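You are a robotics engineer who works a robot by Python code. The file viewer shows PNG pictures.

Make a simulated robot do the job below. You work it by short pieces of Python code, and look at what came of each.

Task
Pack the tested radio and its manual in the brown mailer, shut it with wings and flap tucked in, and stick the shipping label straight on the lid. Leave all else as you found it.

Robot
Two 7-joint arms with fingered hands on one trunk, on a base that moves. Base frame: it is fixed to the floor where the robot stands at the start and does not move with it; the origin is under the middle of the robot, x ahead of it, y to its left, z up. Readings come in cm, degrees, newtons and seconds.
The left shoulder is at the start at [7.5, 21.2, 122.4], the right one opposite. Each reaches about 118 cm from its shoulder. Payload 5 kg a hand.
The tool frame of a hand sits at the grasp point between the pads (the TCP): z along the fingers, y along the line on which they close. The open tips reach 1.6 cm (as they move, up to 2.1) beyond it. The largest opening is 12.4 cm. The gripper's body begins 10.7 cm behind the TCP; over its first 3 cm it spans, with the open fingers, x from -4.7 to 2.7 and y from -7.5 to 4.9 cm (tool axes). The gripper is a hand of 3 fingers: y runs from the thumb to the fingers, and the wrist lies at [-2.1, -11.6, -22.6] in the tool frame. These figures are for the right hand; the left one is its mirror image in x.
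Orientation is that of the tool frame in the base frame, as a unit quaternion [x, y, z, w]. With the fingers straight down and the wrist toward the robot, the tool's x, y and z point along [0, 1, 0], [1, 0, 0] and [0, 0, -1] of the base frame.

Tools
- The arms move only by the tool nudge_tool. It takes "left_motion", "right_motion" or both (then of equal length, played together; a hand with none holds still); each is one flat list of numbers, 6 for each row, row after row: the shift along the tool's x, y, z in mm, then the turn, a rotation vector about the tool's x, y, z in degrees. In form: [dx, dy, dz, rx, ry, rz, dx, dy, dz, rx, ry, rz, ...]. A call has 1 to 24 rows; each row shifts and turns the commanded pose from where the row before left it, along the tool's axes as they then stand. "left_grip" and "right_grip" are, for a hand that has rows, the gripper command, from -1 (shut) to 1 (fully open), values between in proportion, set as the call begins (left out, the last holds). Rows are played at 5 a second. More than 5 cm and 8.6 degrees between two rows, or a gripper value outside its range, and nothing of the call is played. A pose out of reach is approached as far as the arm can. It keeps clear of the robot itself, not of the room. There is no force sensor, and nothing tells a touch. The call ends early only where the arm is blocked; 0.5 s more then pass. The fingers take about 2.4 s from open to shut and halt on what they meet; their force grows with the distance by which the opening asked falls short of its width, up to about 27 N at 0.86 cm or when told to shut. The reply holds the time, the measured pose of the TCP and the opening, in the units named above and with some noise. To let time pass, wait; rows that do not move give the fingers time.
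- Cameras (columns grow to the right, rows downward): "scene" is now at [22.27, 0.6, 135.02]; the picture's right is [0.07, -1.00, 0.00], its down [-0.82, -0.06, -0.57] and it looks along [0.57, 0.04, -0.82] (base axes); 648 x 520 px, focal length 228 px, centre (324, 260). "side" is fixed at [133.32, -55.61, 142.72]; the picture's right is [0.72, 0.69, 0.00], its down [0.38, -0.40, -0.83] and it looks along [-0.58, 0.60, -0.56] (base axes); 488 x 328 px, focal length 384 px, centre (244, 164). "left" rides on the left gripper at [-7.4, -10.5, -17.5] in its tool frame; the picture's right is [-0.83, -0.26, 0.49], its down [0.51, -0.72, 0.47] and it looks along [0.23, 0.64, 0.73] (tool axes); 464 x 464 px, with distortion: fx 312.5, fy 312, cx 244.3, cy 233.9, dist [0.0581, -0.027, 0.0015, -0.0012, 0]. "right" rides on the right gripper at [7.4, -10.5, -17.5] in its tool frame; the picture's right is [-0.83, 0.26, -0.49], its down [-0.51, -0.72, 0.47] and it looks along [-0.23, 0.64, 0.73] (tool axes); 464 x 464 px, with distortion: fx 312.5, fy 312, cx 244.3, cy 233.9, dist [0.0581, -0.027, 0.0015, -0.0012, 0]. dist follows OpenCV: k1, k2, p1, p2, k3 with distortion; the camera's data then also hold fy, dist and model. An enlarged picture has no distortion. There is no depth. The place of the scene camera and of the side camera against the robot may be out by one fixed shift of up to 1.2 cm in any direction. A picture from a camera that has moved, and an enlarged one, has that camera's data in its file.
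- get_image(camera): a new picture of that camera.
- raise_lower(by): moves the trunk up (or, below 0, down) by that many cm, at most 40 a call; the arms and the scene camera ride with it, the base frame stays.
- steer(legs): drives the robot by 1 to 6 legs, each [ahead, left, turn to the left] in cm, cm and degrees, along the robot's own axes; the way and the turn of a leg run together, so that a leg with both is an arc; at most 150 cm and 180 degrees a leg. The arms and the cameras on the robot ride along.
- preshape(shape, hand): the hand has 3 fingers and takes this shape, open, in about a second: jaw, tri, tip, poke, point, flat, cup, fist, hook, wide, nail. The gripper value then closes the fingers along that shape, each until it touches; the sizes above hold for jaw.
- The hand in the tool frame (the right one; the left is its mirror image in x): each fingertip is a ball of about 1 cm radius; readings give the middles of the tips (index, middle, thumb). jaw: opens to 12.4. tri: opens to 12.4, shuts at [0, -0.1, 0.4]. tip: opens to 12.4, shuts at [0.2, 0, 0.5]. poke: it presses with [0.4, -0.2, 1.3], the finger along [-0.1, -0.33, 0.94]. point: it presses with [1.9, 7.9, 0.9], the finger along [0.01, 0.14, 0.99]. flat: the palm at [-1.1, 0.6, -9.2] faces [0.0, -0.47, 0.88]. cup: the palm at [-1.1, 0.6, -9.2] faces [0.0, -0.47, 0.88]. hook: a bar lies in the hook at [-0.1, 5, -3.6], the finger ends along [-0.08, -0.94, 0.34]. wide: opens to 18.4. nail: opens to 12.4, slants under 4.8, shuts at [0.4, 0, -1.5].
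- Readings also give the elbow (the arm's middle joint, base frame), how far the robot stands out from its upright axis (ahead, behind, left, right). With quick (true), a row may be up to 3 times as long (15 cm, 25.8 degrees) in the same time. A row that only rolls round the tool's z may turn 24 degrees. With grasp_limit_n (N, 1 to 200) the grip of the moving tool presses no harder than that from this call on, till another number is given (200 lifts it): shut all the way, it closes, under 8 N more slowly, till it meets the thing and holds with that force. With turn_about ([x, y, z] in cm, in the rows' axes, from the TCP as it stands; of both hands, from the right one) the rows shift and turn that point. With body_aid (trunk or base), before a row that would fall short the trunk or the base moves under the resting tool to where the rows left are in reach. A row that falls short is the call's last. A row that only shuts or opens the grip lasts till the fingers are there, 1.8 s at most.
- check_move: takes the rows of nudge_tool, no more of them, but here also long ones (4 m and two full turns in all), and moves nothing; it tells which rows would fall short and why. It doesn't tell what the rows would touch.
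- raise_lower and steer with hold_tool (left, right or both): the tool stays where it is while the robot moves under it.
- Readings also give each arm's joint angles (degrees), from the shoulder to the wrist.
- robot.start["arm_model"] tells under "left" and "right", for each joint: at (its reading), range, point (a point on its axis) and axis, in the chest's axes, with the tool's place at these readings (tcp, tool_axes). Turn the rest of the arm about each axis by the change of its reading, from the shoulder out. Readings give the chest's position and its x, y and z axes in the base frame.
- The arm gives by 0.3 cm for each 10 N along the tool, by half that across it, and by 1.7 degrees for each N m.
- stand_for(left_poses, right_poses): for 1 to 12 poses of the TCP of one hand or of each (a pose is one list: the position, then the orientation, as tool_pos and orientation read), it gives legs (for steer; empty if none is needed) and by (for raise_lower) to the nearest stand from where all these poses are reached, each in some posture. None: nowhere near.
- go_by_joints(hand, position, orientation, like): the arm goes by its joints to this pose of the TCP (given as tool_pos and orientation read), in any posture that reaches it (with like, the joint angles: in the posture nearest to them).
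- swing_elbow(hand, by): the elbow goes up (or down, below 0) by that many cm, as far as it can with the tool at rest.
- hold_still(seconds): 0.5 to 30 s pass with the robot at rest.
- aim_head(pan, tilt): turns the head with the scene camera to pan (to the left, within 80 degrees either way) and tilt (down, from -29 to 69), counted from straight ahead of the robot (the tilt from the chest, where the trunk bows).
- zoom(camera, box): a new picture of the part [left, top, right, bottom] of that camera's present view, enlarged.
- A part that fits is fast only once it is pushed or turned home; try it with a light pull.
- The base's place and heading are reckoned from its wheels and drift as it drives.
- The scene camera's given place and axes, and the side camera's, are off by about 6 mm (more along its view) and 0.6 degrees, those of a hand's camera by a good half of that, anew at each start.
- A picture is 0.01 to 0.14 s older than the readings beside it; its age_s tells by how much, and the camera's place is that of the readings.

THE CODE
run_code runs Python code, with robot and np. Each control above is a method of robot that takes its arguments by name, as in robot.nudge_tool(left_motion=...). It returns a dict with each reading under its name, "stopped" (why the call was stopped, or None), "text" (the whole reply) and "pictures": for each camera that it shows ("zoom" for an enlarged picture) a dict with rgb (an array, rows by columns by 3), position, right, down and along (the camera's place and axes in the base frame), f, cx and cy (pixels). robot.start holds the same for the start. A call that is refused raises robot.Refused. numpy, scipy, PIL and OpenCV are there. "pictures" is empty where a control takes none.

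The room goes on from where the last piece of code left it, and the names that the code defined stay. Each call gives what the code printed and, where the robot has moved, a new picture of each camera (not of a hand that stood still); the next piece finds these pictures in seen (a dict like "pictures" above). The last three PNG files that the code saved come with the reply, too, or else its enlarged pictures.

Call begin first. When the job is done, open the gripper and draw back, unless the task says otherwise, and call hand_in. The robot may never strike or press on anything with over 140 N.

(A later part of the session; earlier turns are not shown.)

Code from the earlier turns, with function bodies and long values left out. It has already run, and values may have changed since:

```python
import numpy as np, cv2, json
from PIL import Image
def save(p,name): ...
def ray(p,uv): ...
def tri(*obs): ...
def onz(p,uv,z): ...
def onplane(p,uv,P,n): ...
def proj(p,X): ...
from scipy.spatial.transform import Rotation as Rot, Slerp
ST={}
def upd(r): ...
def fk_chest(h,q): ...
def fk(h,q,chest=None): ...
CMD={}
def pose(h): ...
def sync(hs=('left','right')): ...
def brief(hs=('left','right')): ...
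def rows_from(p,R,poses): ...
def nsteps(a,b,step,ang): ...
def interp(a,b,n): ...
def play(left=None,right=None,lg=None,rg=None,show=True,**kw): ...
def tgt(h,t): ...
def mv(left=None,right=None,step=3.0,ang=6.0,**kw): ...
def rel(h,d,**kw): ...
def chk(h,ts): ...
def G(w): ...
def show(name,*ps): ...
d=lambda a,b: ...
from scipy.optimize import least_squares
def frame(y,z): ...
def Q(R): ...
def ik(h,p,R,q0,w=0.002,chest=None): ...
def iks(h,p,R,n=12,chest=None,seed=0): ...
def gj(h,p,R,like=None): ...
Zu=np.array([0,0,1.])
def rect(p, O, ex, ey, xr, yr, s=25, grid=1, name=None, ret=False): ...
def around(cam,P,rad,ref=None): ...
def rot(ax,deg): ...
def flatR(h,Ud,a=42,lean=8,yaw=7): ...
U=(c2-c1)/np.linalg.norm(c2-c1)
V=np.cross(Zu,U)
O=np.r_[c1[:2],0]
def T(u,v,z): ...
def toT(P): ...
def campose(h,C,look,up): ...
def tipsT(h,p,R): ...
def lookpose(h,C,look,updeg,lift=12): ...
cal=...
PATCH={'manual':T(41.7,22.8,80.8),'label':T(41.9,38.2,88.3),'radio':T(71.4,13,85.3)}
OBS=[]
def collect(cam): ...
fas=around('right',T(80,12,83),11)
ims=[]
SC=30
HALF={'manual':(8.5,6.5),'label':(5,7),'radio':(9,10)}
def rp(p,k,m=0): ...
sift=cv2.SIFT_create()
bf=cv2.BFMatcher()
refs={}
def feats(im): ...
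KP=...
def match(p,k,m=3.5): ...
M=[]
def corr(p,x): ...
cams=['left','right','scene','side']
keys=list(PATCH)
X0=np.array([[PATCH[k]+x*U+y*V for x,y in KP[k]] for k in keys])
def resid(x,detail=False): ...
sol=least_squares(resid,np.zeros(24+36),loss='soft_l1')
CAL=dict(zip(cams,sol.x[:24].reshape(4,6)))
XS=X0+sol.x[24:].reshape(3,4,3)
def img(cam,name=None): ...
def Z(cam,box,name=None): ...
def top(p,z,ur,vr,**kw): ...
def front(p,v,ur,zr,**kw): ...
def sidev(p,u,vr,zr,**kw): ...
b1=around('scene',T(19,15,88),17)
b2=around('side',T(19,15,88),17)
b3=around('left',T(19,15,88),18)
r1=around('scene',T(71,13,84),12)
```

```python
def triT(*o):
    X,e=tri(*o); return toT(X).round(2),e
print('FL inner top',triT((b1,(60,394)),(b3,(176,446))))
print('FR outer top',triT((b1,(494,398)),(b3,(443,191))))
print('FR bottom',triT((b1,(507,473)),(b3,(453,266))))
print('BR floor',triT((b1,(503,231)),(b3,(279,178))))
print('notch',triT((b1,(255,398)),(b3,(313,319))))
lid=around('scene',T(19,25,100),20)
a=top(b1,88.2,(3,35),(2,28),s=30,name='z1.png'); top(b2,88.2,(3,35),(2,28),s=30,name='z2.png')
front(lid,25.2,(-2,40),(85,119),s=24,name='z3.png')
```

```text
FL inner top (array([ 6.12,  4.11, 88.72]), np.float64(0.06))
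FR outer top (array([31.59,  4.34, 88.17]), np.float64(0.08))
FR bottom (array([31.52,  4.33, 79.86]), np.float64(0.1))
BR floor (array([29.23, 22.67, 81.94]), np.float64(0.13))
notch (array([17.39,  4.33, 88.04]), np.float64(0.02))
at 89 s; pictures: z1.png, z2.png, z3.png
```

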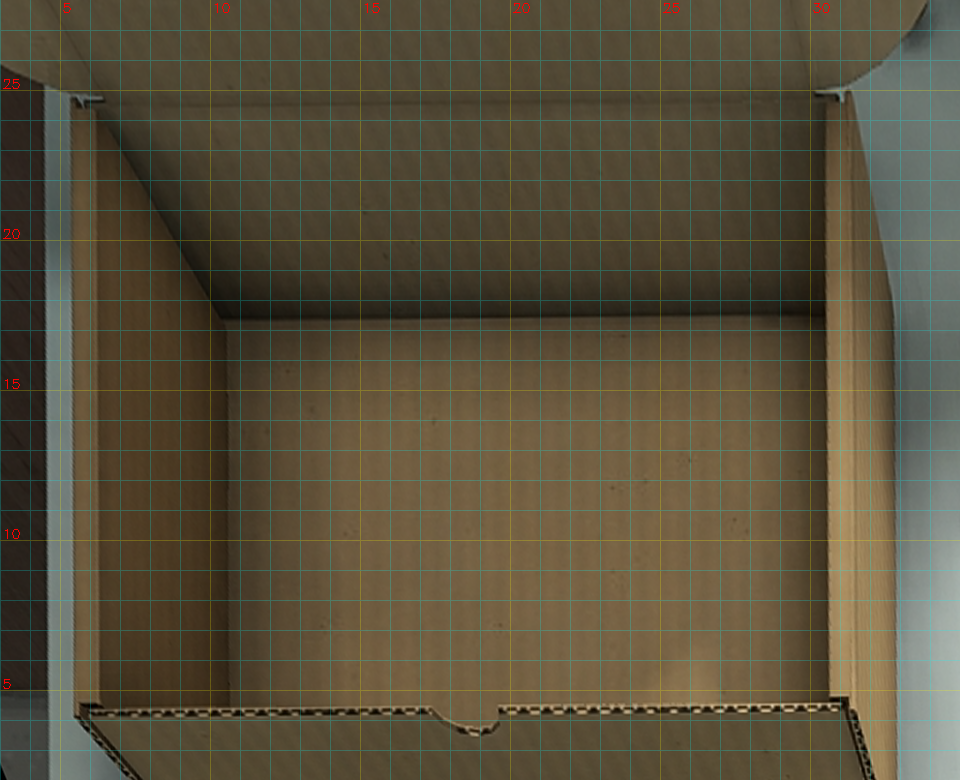

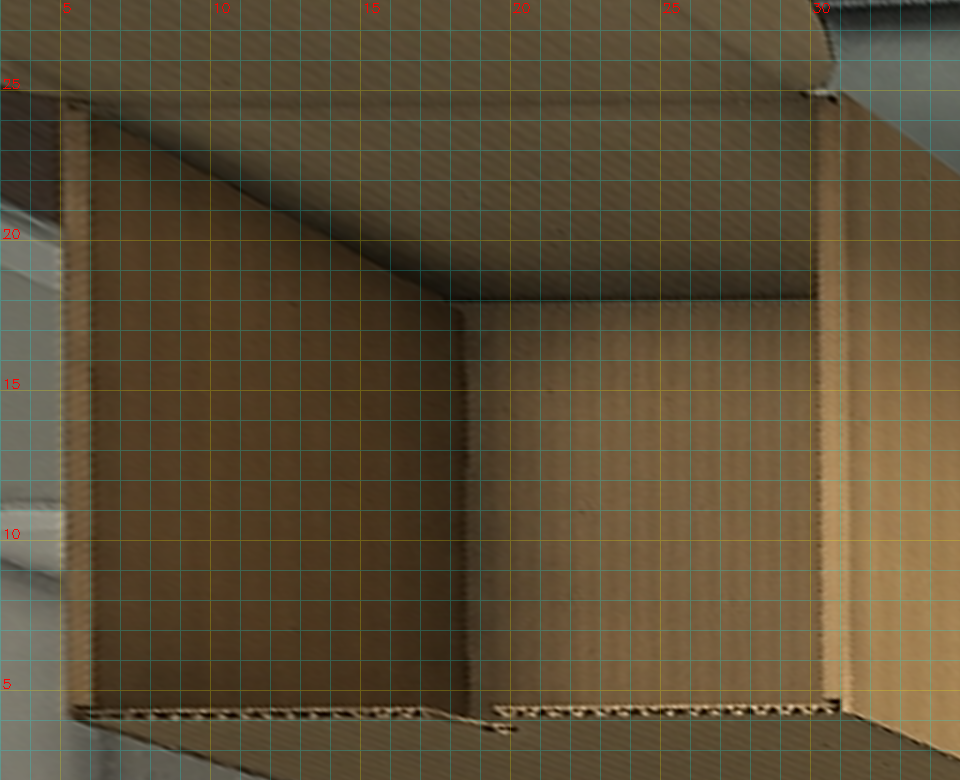

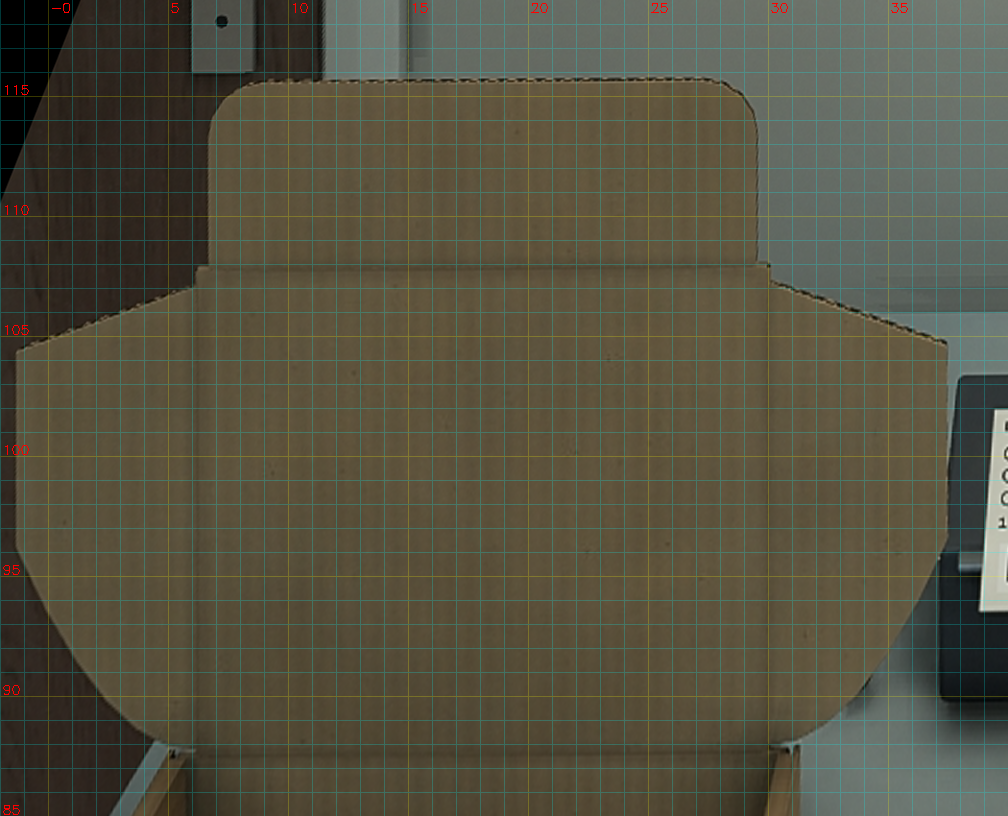

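```python
FT={h:np.array(ST[h+'_fingertips']) for h in('left','right')}
def grip2(C,ang,half,lean=4):
    Ud=rot(Zu,ang)@U; out={}
    for h,s in(('left',-1),('right',1)):
        R=flatR(h,Ud,lean=lean); out[h]=(np.array(C)+s*(half+1.0)*Ud-R@FT[h][:2].mean(0),R)
    return out
def fix(hs=('left','right'),**kw):
    hs=[hs] if isinstance(hs,str) else hs
    t={h:CMD[h] for h in hs}; upd(robot.hold_still(seconds=0.5)); sync(hs); return mv(**t,**kw)
def tips(h):
    p,R=pose(h); return toT(p+np.array(ST[h+'_fingertips'])@R.T).round(2)
g=grip2(T(55,-3,112),-2.1,28)
for h,like in(('right',[80,45,-80,110,-105,75,-35]),('left',[80,35,-80,110,-105,75,-25])):
    q,e=ik(h,*g[h],like); print(h,q.round(0),e,toT(fk(h,q)[2][3]))
    gj(h,*g[h],like=q); print(tips(h))
```

```text
right [ 88.  82. -71. 129. -83.  86. -34.] 0.0003389919056093182 [112.16865227 -40.33405002 136.88461745]
right pos [111.56 -32.2  119.61] err [0. 0. 0.] [0. 0. 0.] w 11.91 q [84.9, 81.8, -68.0, 129.2, -82.9, 86.3, -33.3] elb [143.56, -75.14, 136.17]
 t 95.0 stopped None chest [74.4, -76.81, 137.79]
[[ 83.98  -2.48 112.88]
 [ 83.92  -5.49 111.4 ]
 [ 83.36   0.74 118.69]]
left [ 90.  53. -73. 130. -89.  89. -10.] 0.0003062673533023351 [-13.67235899 -20.18796459 134.21324296]
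left pos [ 74.95 -25.   119.5 ] err [0. 0. 0.] [0. 0. 0.] w 11.89 q [90.6, 53.6, -73.3, 130.1, -88.4, 89.0, -9.7] elb [22.59, -35.4, 134.15]
 t 102.6 stopped None chest [74.4, -76.78, 137.77]
[[ 26.21  -0.43 112.77]
 [ 26.04  -3.52 111.18]
 [ 27.03   2.82 118.46]]
at 103 s; pictures: scene, right, left, side
```

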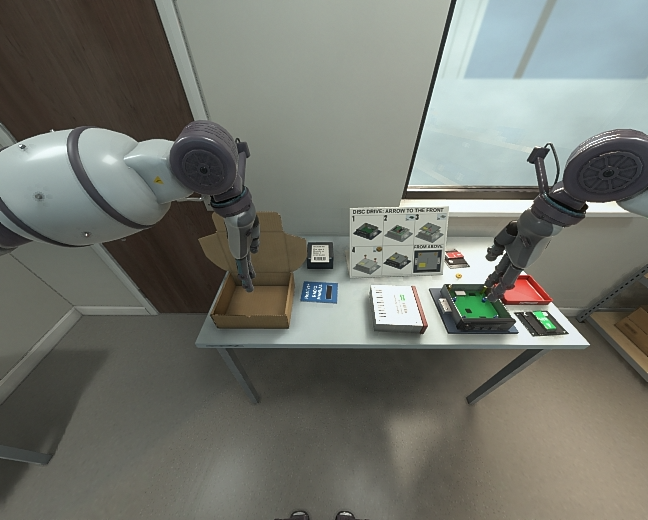

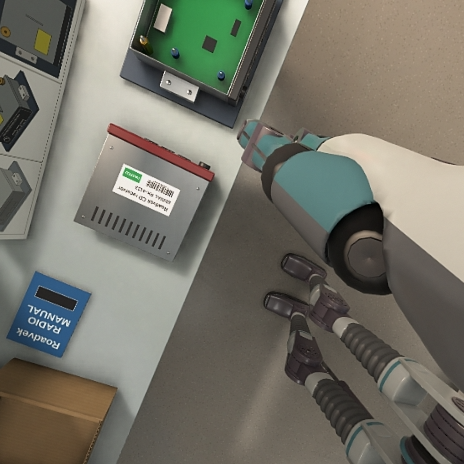

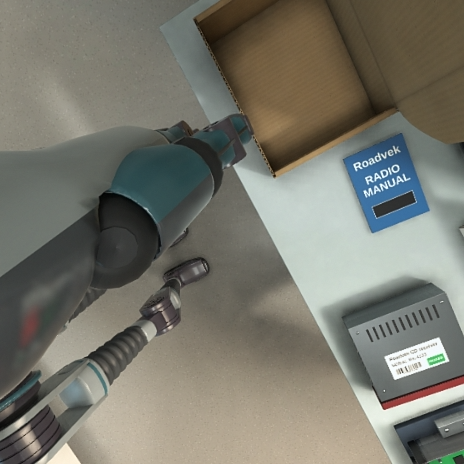

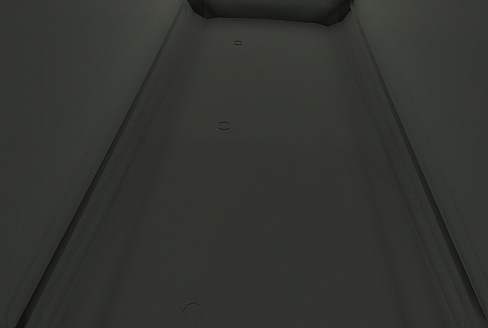

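```python
RC=T(71.09,12.09,83.45)
g=grip2(RC+11*Zu,-2.1,9.75)
def chk2(gs):
    print(robot.check_move(**{h+'_motion':[float(x) for x in rows_from(*CMD[h],[g[h] for g in gs]).ravel()] for h in('left','right')})['text'])
chk2([g,grip2(RC,-2.1,8.4),grip2(RC+9*Zu,-2.1,8.4),grip2(T(18.5,10,92.5),0,8.4),grip2(T(18.5,15.1,92.5),0,8.4),grip2(T(18.5,15.1,83.7),0,8.4)])
sync(); mv(**g); fix(); print(tips('left'),tips('right'))
v=around('scene',RC+8*Zu,17); save(v,'z1.png')
```

```text
every row is in reach
left fingertips at the last pose, as now bent (base frame): [[50.8, -2.5, 84.6], [50.3, -5.5, 83.0], [52.0, 0.7, 90.4]]
right fingertips at the last pose, as now bent (base frame): [[69.4, -5.8, 84.4], [68.9, -8.8, 82.8], [69.1, -2.5, 90.1]]
left pos [110.81 -15.99 101.99] err [-0.23  0.17  0.02] [0.3 0.  0.4] w 11.89 q [82.7, 8.3, -85.3, 86.6, -107.8, 79.6, -8.0] elb [57.54, -25.51, 125.28]
right pos [112.01 -16.22 101.62] err [ 0.04  0.16 -0.31] [ 0. -0.  0.] w 11.91 q [76.7, 63.7, -78.3, 105.2, -96.5, 74.0, -40.6] elb [140.04, -61.96, 129.17]
 t 106.6 stopped None chest [74.47, -76.86, 137.81]
left pos [111.14 -16.13 102.19] err [0.1  0.03 0.22] [0.2 0.1 0.2] w 11.89 q [82.6, 8.1, -85.3, 86.7, -107.9, 79.6, -7.7] elb [57.92, -25.71, 125.29]
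right pos [111.82 -16.45 102.01] err [-0.15 -0.07  0.08] [ 0. -0.  0.] w 11.91 q [76.8, 64.0, -78.1, 105.8, -96.4, 74.3, -40.3] elb [140.14, -61.92, 129.48]
 t 108.4 stopped None chest [74.49, -76.86, 137.81]
[[ 60.51  14.06  95.49]
 [ 60.35  10.98  93.89]
 [ 61.33  17.28 101.21]] [[ 81.73  13.11  95.27]
 [ 81.67  10.1   93.79]
 [ 81.12  16.34 101.07]]
at 108 s; pictures: scene, right, left, side, z1.png
```

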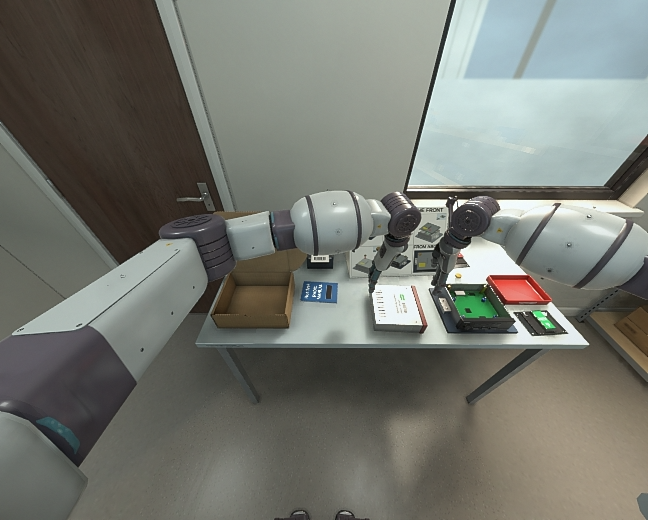

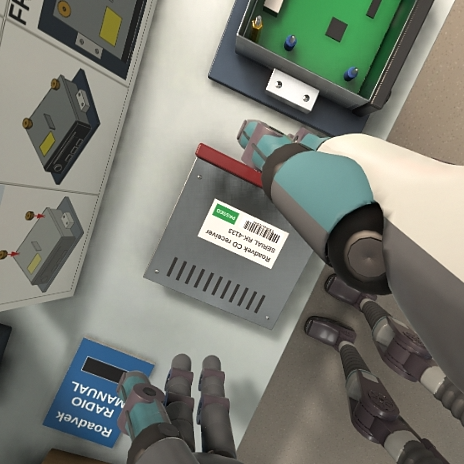

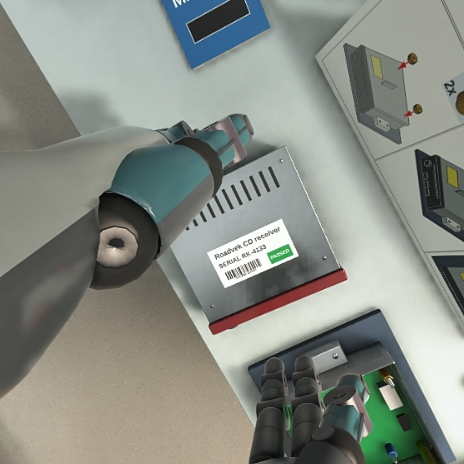

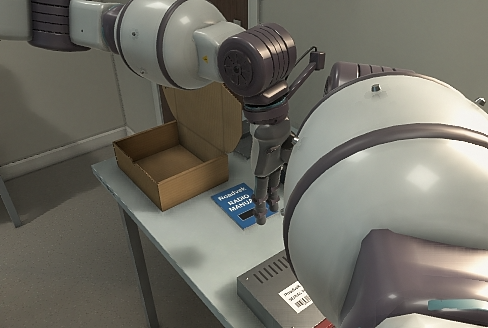

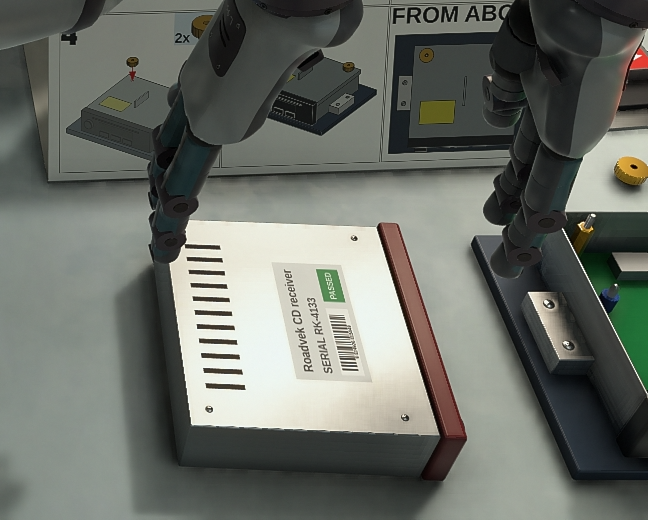

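```python
mv(**grip2(RC,-2.1,9.75),step=2.0); print(tips('left'),tips('right'))
def fstate():
    for h in('left','right'):
        p,R=pose(h); f=np.array(ST[h+'_fingertips']); tc=toT(CMD[h][0]+FT[h][:2]@CMD[h][1].T)
        print(' ',h,'tips',tips(h)[:2].tolist(),'u-cmd',(tips(h)[:2,0]-tc[:,0]).round(2),'flex',((f-FT[h])[:2]@R.T@U).round(2),'rot',np.degrees(toT(O+Rot.from_matrix(R@CMD[h][1].T).as_rotvec())).round(1))
for half in(9.0,8.6,8.3,8.0):
    mv(**grip2(RC,-2.1,half),step=0.25,show=False); upd(robot.hold_still(seconds=0.5)); print(half); fstate()
v=around('scene',RC+4*Zu,14); save(v,'z1.png')
```

```text
left pos [110.92 -16.3   90.94] err [-0.12 -0.14 -0.03] [0.1 0.1 0. ] w 11.89 q [76.3, 7.1, -89.7, 81.4, -113.0, 72.6, -10.1] elb [58.08, -27.35, 119.55]
right pos [111.77 -16.73  91.09] err [-0.2  -0.35  0.16] [ 0. -0.  0.] w 11.91 q [70.2, 61.3, -81.9, 101.0, -101.6, 65.3, -41.7] elb [139.22, -61.1, 125.98]
 t 110.2 stopped None chest [74.46, -76.86, 137.8]
[[60.33 13.88 84.24]
 [60.16 10.81 82.64]
 [61.15 17.11 89.95]] [[81.73 12.83 84.35]
 [81.66  9.82 82.87]
 [81.11 16.05 90.15]]
9.0
  left tips [[61.14, 13.96, 84.25], [60.98, 10.88, 82.65]] u-cmd [-0.04 -0.03] flex [0. 0.] rot [ 0.2 -0.   0.1]
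  right tips [[81.06, 13.05, 84.47], [80.99, 10.03, 82.99]] u-cmd [-0.06 -0.06] flex [0. 0.] rot [ 0. -0.  0.]
8.6
  left tips [[61.47, 13.84, 84.24], [61.4, 10.85, 82.51]] u-cmd [-0.11 -0.01] flex [-0.1  0. ] rot [0.1 0.1 0.1]
  right tips [[80.99, 12.86, 84.47], [80.78, 9.91, 82.86]] u-cmd [0.27 0.13] flex [0.17 0.01] rot [ 0.  -0.4  0. ]
8.3
  left tips [[61.7, 13.94, 84.2], [61.54, 10.98, 82.59]] u-cmd [-0.18 -0.17] flex [-0.04 -0.03] rot [0.2 0.5 0.3]
  right tips [[80.82, 12.91, 84.48], [80.74, 9.83, 82.82]] u-cmd [0.4  0.39] flex [0.11 0.09] rot [ 0.  -0.6  0.1]
8.0
  left tips [[61.59, 13.9, 84.42], [61.37, 10.94, 82.85]] u-cmd [-0.59 -0.64] flex [-0.12 -0.15] rot [ 0.1  0.8 -0. ]
  right tips [[80.74, 12.82, 84.71], [80.71, 9.86, 82.96]] u-cmd [0.62 0.66] flex [0.11 0.11] rot [-0.1 -1.2  0. ]
at 116 s; pictures: scene, right, left, side, z1.png
```

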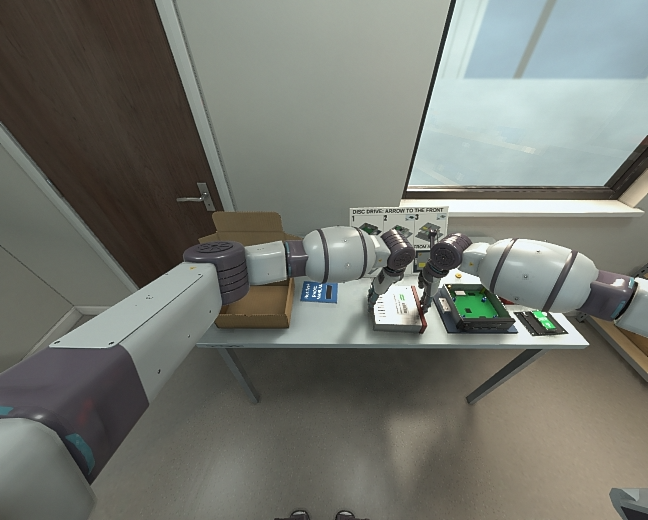

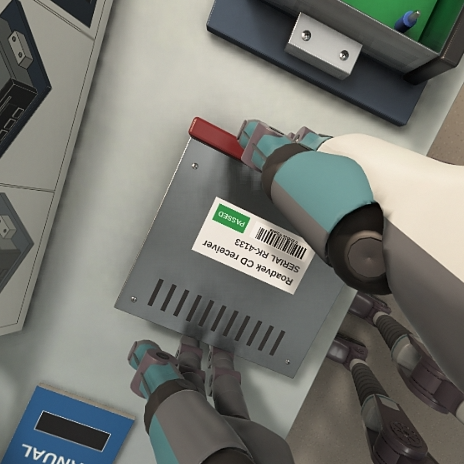

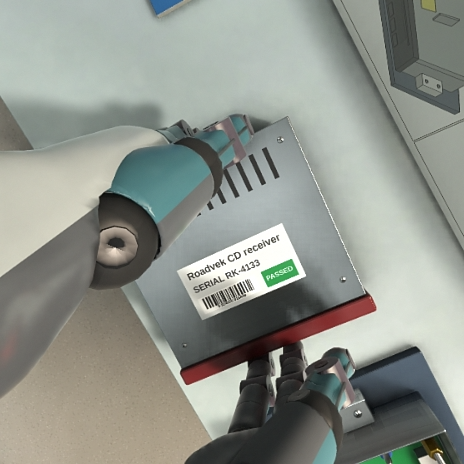

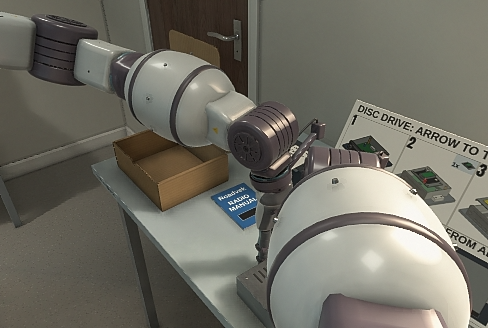

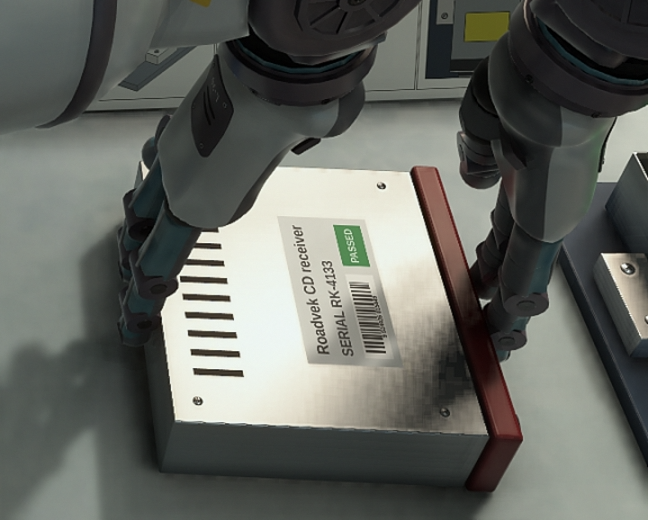

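```python
def grip2(C,ang,half,lean=4,a=42):
    Ud=rot(Zu,ang)@U; out={}
    for h,s in(('left',-1),('right',1)):
        R=flatR(h,Ud,lean=lean,a=a); out[h]=(np.array(C)+s*(half+1.0)*Ud-R@FT[h][:2].mean(0),R)
    return out
for half,a in((7.5,41),(7.0,40)):
    mv(**grip2(RC,-2.1,half,a=a),step=0.2,show=False); upd(robot.hold_still(seconds=0.5)); print(half); fstate()
```

```text
7.5
  left tips [[61.64, 13.99, 84.29], [61.45, 10.96, 82.84]] u-cmd [-1.03 -1.07] flex [-0.27 -0.28] rot [0.1 1.5 0.1]
  right tips [[80.65, 12.7, 84.61], [80.73, 9.66, 83.09]] u-cmd [1.02 1.19] flex [0.17 0.3 ] rot [ 0.1 -1.5  0. ]
7.0
  left tips [[61.71, 14.07, 84.4], [61.52, 11.08, 82.76]] u-cmd [-1.45 -1.51] flex [-0.09 -0.09] rot [ 0.   2.6 -0.1]
  right tips [[80.72, 12.92, 84.68], [80.61, 9.84, 83.07]] u-cmd [1.58 1.58] flex [0.16 0.11] rot [-0.1 -2.1 -0.2]
at 119 s; pictures: scene, left, side
```

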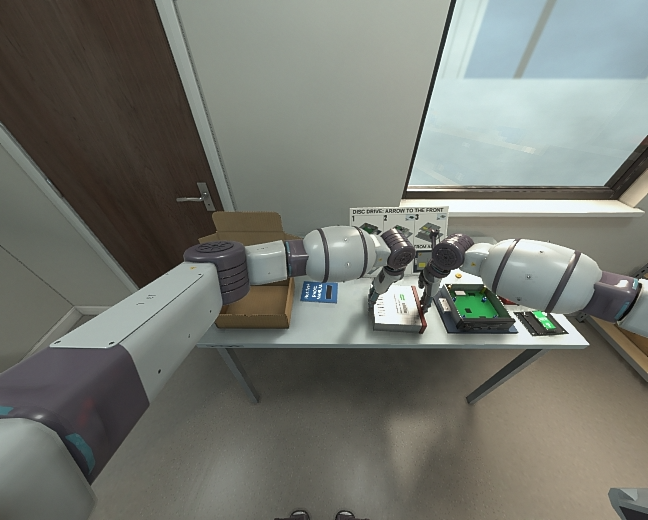

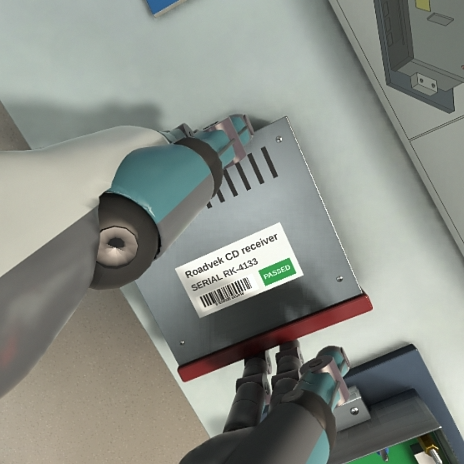

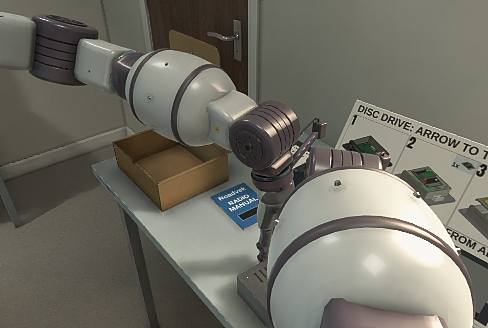

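```python
v0=around('scene',RC+2*Zu,14)
mv(**grip2(RC+1.5*Zu,-2.1,6.8,a=39.5),step=0.25,show=False); upd(robot.hold_still(seconds=1.0)); fstate()
v=around('scene',RC+2*Zu,14)
Image.fromarray(np.hstack([v0['rgb'],v['rgb']])).save('z1.png')
```

```text
left tips [[61.83, 14.32, 85.77], [61.76, 11.32, 84.26]] u-cmd [-1.52 -1.48] flex [-0.09  0.05] rot [-0.   2.7 -0.3]
  right tips [[80.63, 12.93, 86.27], [80.51, 9.95, 84.75]] u-cmd [1.68 1.69] flex [ 0.03 -0.04] rot [-0.4 -3.2 -0.1]
at 122 s; pictures: scene, right, left, side, z1.png
```

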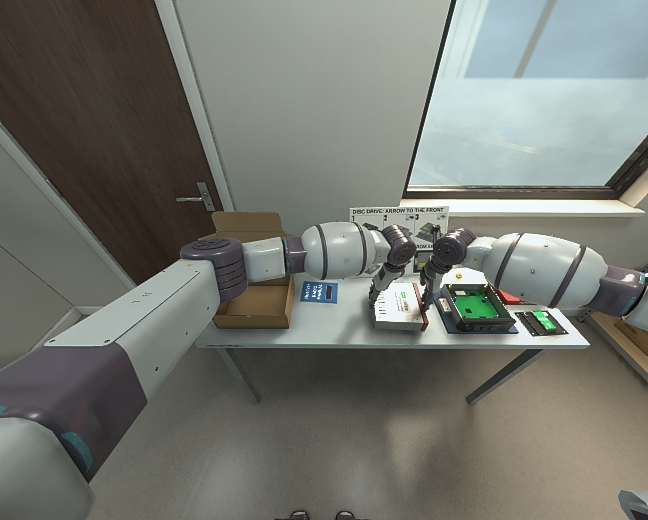

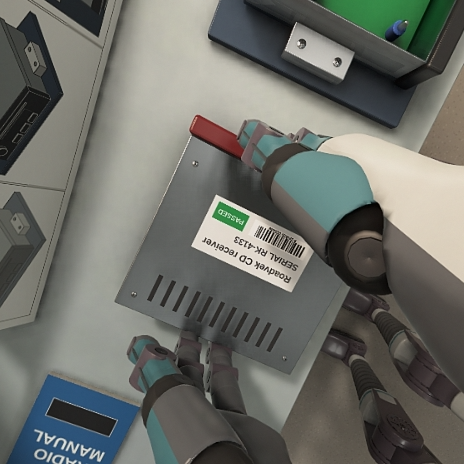

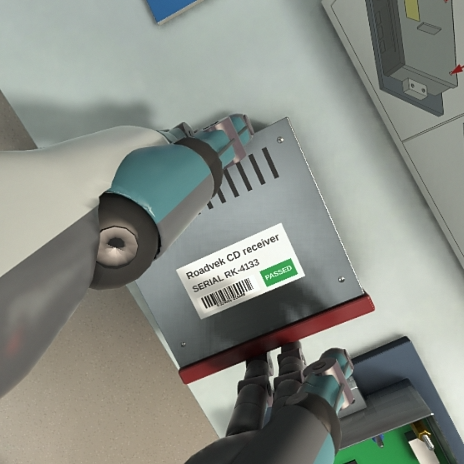

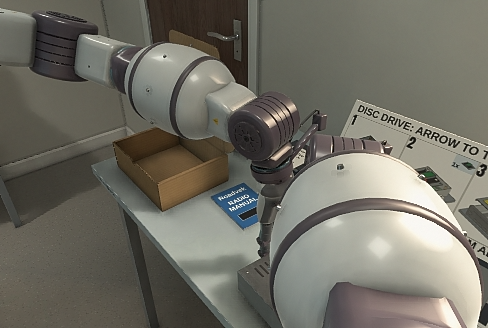

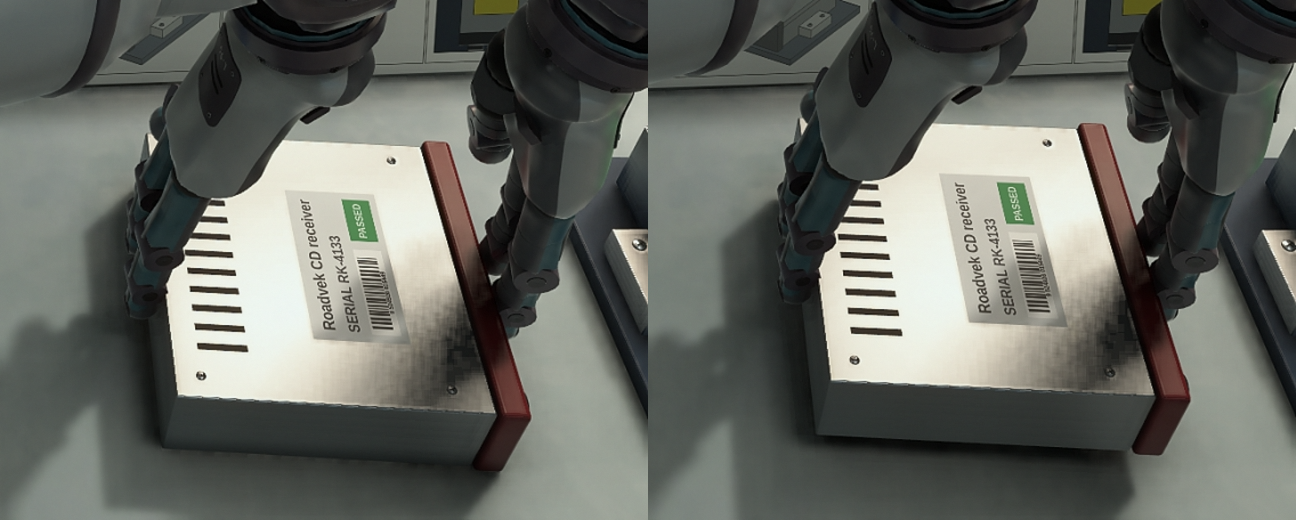

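```python
def radio_pose(p,z0,guess):
    # locate the radio's top by matching with the reference view; returns 3D screw-free key points via PnP
    a,b=HALF['radio']; r0=rp(refs['radio'],'radio'); k0,d0=feats(r0)
    r1=rect(p,guess,U,V,(-13,13),(-13,13),s=SC,grid=0,ret=True); k1,d1=feats(r1)
    ms=[x for x,y in bf.knnMatch(d0,d1,k=2) if x.distance<0.8*y.distance]
    A0=np.float32([k0[x.queryIdx].pt for x in ms]); A1_=np.float32([k1[x.trainIdx].pt for x in ms])
    H,inl=cv2.findHomography(A0,A1_,cv2.RANSAC,2.0); inl=inl.ravel()>0
    loc=np.c_[A0[inl,0]/SC-a,b-A0[inl,1]/SC]
    Af=np.linalg.lstsq(np.c_[np.array(KP['radio']),np.ones(4)],toT(XS[2])[:,:2],rcond=None)[0]
    loc=np.c_[loc,np.ones(len(loc))]@Af-np.array([71.09,12.09]); loc=np.c_[loc,np.zeros(len(loc))]@rot(Zu,2.1).T
    uv=proj(p,guess+(A1_[inl,0]/SC-13)[:,None]*U+(13-A1_[inl,1]/SC)[:,None]*V)
    TB=np.stack([U,V,Zu],1)
    f=lambda x:(proj(p,O+(loc@Rot.from_rotvec(np.radians(x[3:])).as_matrix().T+x[:3])@TB.T)-uv).ravel()
    s=least_squares(f,np.r_[toT(guess),0,0,0],loss='soft_l1'); return s.x.round(2),int(inl.sum())
def rad(C,cam='left'):
    g=C+1.55*Zu; return radio_pose(around(cam,g,11),0,g)
mv(**grip2(RC+2*Zu,-2.1,6.5,a=39),step=0.25,show=False); upd(robot.hold_still(seconds=0.6)); fstate()
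print(rad(RC+2*Zu)); upd(robot.hold_still(seconds=5)); print(rad(RC+2*Zu),rad(RC+2*Zu,'right')); fstate()
Image.fromarray(img('left')['rgb']).save('z1.png')
```

```text
left tips [[61.83, 14.27, 86.46], [61.67, 11.18, 84.83]] u-cmd [-1.81 -1.88] flex [-0.14 -0.09] rot [ 0.1  3.3 -0.4]
  right tips [[80.81, 12.95, 86.74], [80.59, 9.85, 85.22]] u-cmd [2.16 2.07] flex [0.3  0.13] rot [-0.3 -3.7 -0.2]
(array([70.8 , 12.2 , 86.94, -1.01, -0.5 , -2.71]), 280)
(array([70.74, 12.35, 87.02, -0.9 , -0.42, -2.98]), 281) (array([71.  , 12.1 , 87.08, -0.69, -0.48, -3.21]), 275)
  left tips [[61.89, 14.26, 86.4], [61.66, 11.26, 84.85]] u-cmd [-1.75 -1.89] flex [-0.01 -0.02] rot [ 0.1  3.5 -0.5]
  right tips [[80.66, 13.01, 86.71], [80.48, 9.8, 85.21]] u-cmd [2.01 1.96] flex [ 0.09 -0.04] rot [-0.4 -3.7 -0.1]
at 129 s; pictures: scene, right, left, side, z1.png
```

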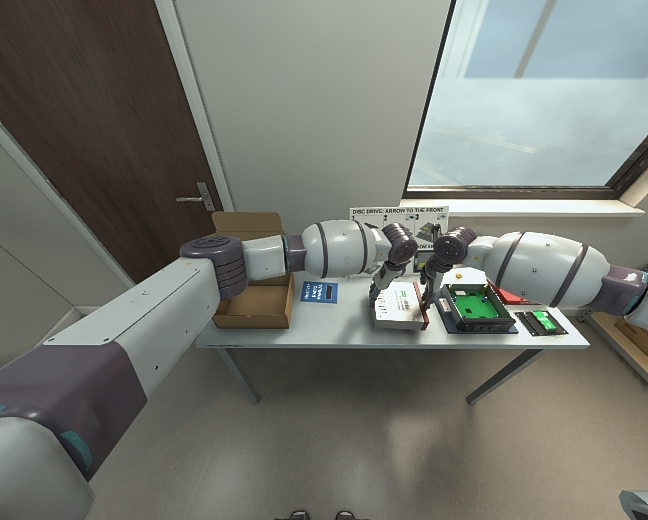

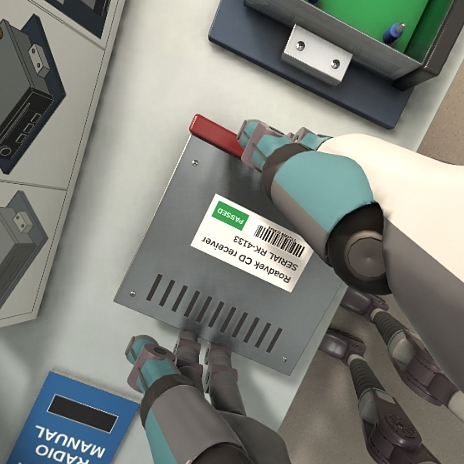

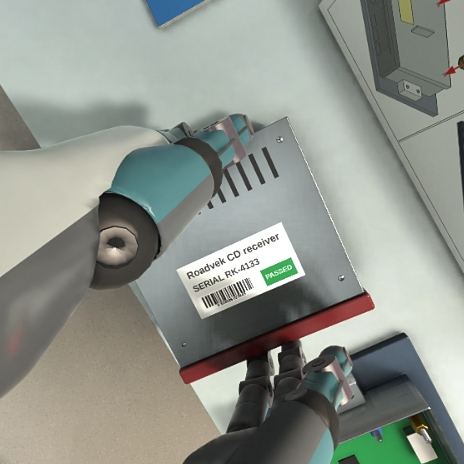

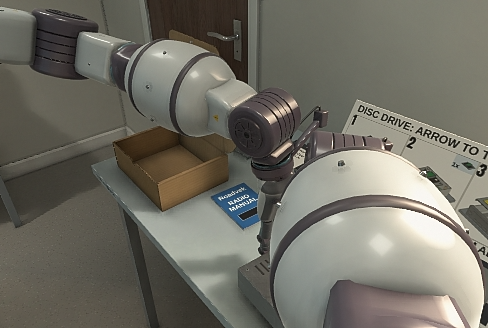

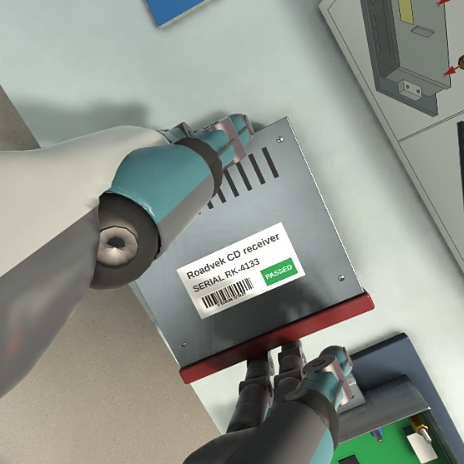

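```python
HS=dict(C=RC+2*Zu,ang=-2.1,half=6.5,a=39)
def carry(C=None,ang=None,half=None,a=None,step=1.2,n=None):
    new=dict(HS); new.update({k:v for k,v in dict(C=C,ang=ang,half=half,a=a).items() if v is not None})
    n=n or int(min(24,max(3,np.ceil(1.5*np.linalg.norm(new['C']-HS['C'])/step))))
    gs=[]
    for k in range(1,n+1):
        s=k/n; s=s*s*(3-2*s)*0.7+0.3*s
        m={j:HS[j]+(new[j]-HS[j])*s for j in HS}; gs.append(grip2(m['C'],m['ang'],m['half'],a=m['a']))
    play(left=[g['left'] for g in gs],right=[g['right'] for g in gs],show=False); HS.update(new); upd(robot.hold_still(seconds=0.5))
carry(T(48,12.5,86.5),ang=1.0); fstate(); print(rad(HS['C']),rad(HS['C'],'right'))
```

```text
left tips [[38.64, 14.08, 87.6], [38.59, 11.03, 86.03]] u-cmd [-1.83 -1.95] flex [-0.03 -0.02] rot [-0.3  3.6 -0.4]
  right tips [[57.34, 13.88, 87.91], [57.53, 10.86, 86.36]] u-cmd [1.86 2.02] flex [0.07 0.13] rot [-0.1 -3.6 -0.1]
(array([47.59, 12.66, 88.05, -0.89, -0.43,  0.82]), 264) (array([47.98, 12.53, 88.13, -0.76, -0.46,  0.51]), 249)
at 135 s; pictures: scene, right, left, side, 196_zoom.png, 198_zoom.png
```

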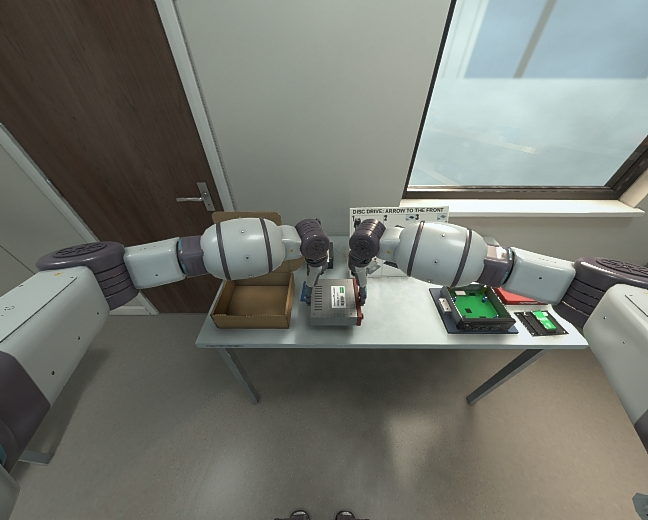

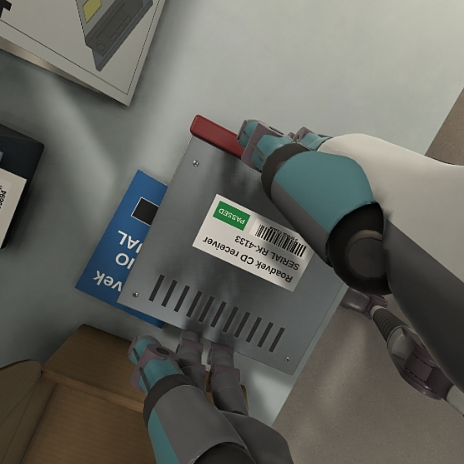

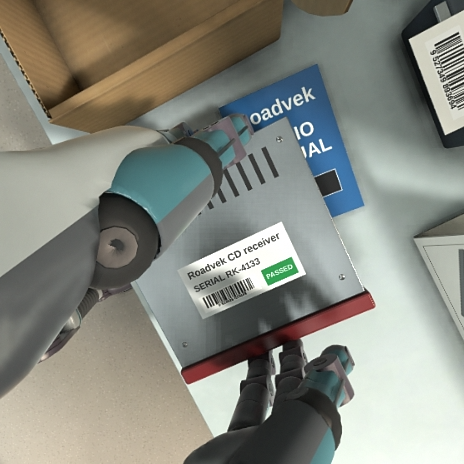

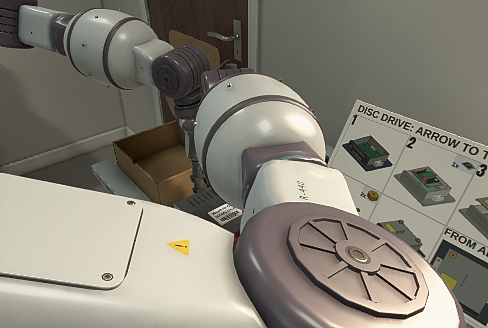

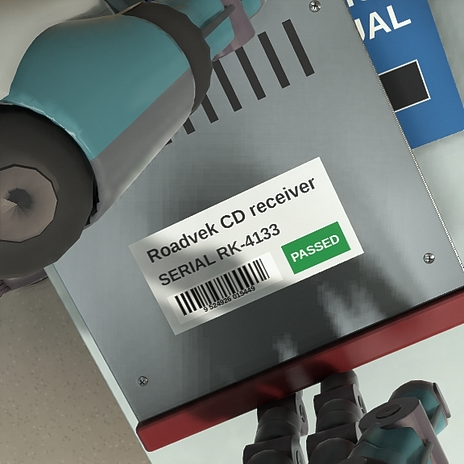

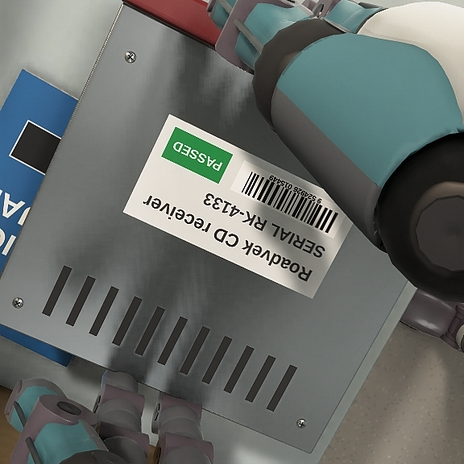

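```python
carry(T(46,12.5,93.6),ang=0.7); carry(T(18.6,12.8,93.6)); carry(T(18.6,14.6,93.0),step=0.5)
fstate(); print(rad(HS['C']),rad(HS['C'],'right'))
v=around('scene',T(18.5,15,90),16); save(v,'z1.png')
save(around('left',T(24,20,90),12),'z2.png'); save(around('right',T(12,20,90),12),'z3.png')
```

```text
left tips [[9.08, 16.07, 94.2], [9.19, 13.1, 92.62]] u-cmd [-1.99 -1.94] flex [-0.16  0.  ] rot [-0.1  3.5  0. ]
  right tips [[27.92, 16.02, 94.13], [28.0, 13.03, 92.5]] u-cmd [1.83 1.89] flex [ 0.04 -0.  ] rot [-0.1 -3.6  0.2]
(array([17.95, 14.73, 94.56, -1.42,  0.65,  1.32]), 262) (array([18.31, 14.66, 94.51, -1.45,  0.8 ,  0.78]), 262)
at 146 s; pictures: scene, right, left, side, z1.png, z2.png, z3.png
```

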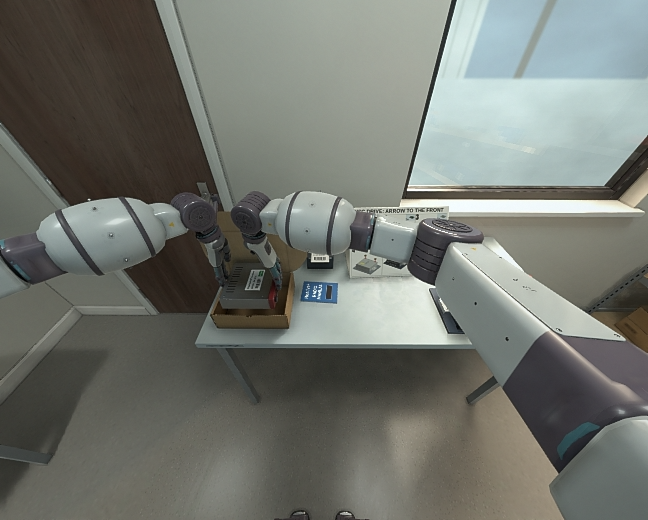

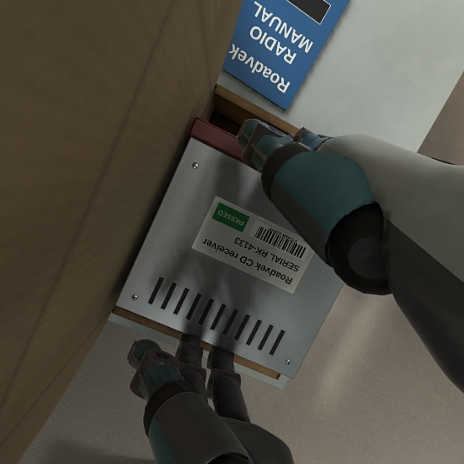

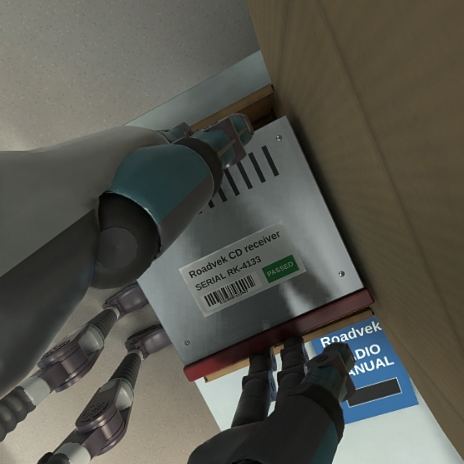

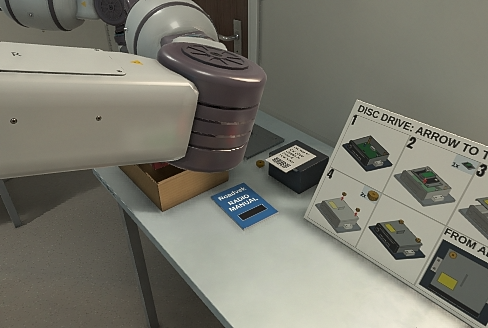

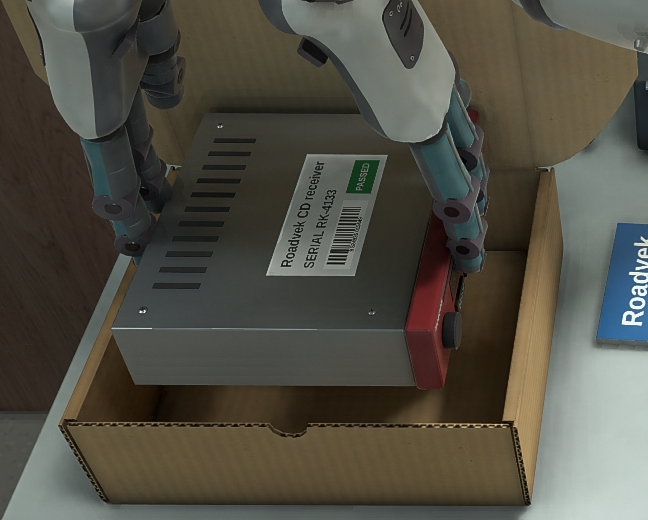

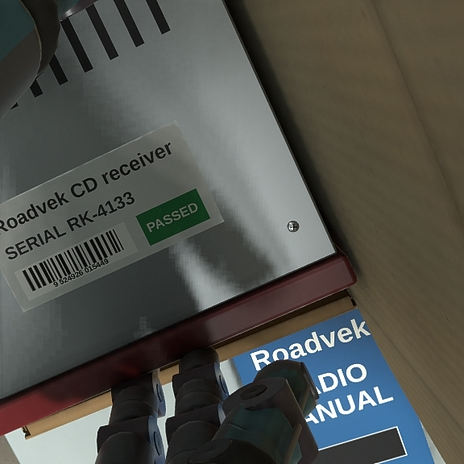

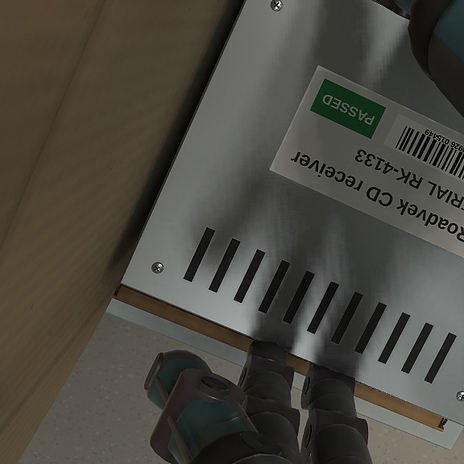

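```python
carry(T(18.7,14.6,86.5),ang=0.0,step=0.7)
fstate(); print(rad(HS['C']),rad(HS['C'],'right'))
v=around('scene',T(18.5,15,88),16); save(v,'z1.png')
save(around('left',T(22,20,88),12),'z2.png'); save(around('right',T(14,20,88),12),'z3.png')
```

```text
left tips [[9.04, 16.13, 87.74], [9.13, 13.15, 86.17]] u-cmd [-2.15 -2.08] flex [-0.16  0.  ] rot [-0.2  3.5  0.2]
  right tips [[28.15, 16.09, 87.59], [28.29, 13.1, 86.06]] u-cmd [1.94 2.1 ] flex [-0.01  0.05] rot [-0.1 -3.7  0.2]
(array([ 1.827e+01,  1.470e+01,  8.788e+01, -1.720e+00,  4.000e-02,
        8.100e-01]), 289) (array([18.45, 14.59, 87.88, -1.71,  0.33,  0.35]), 243)
at 149 s; pictures: scene, right, left, side, z1.png, z2.png, z3.png
```

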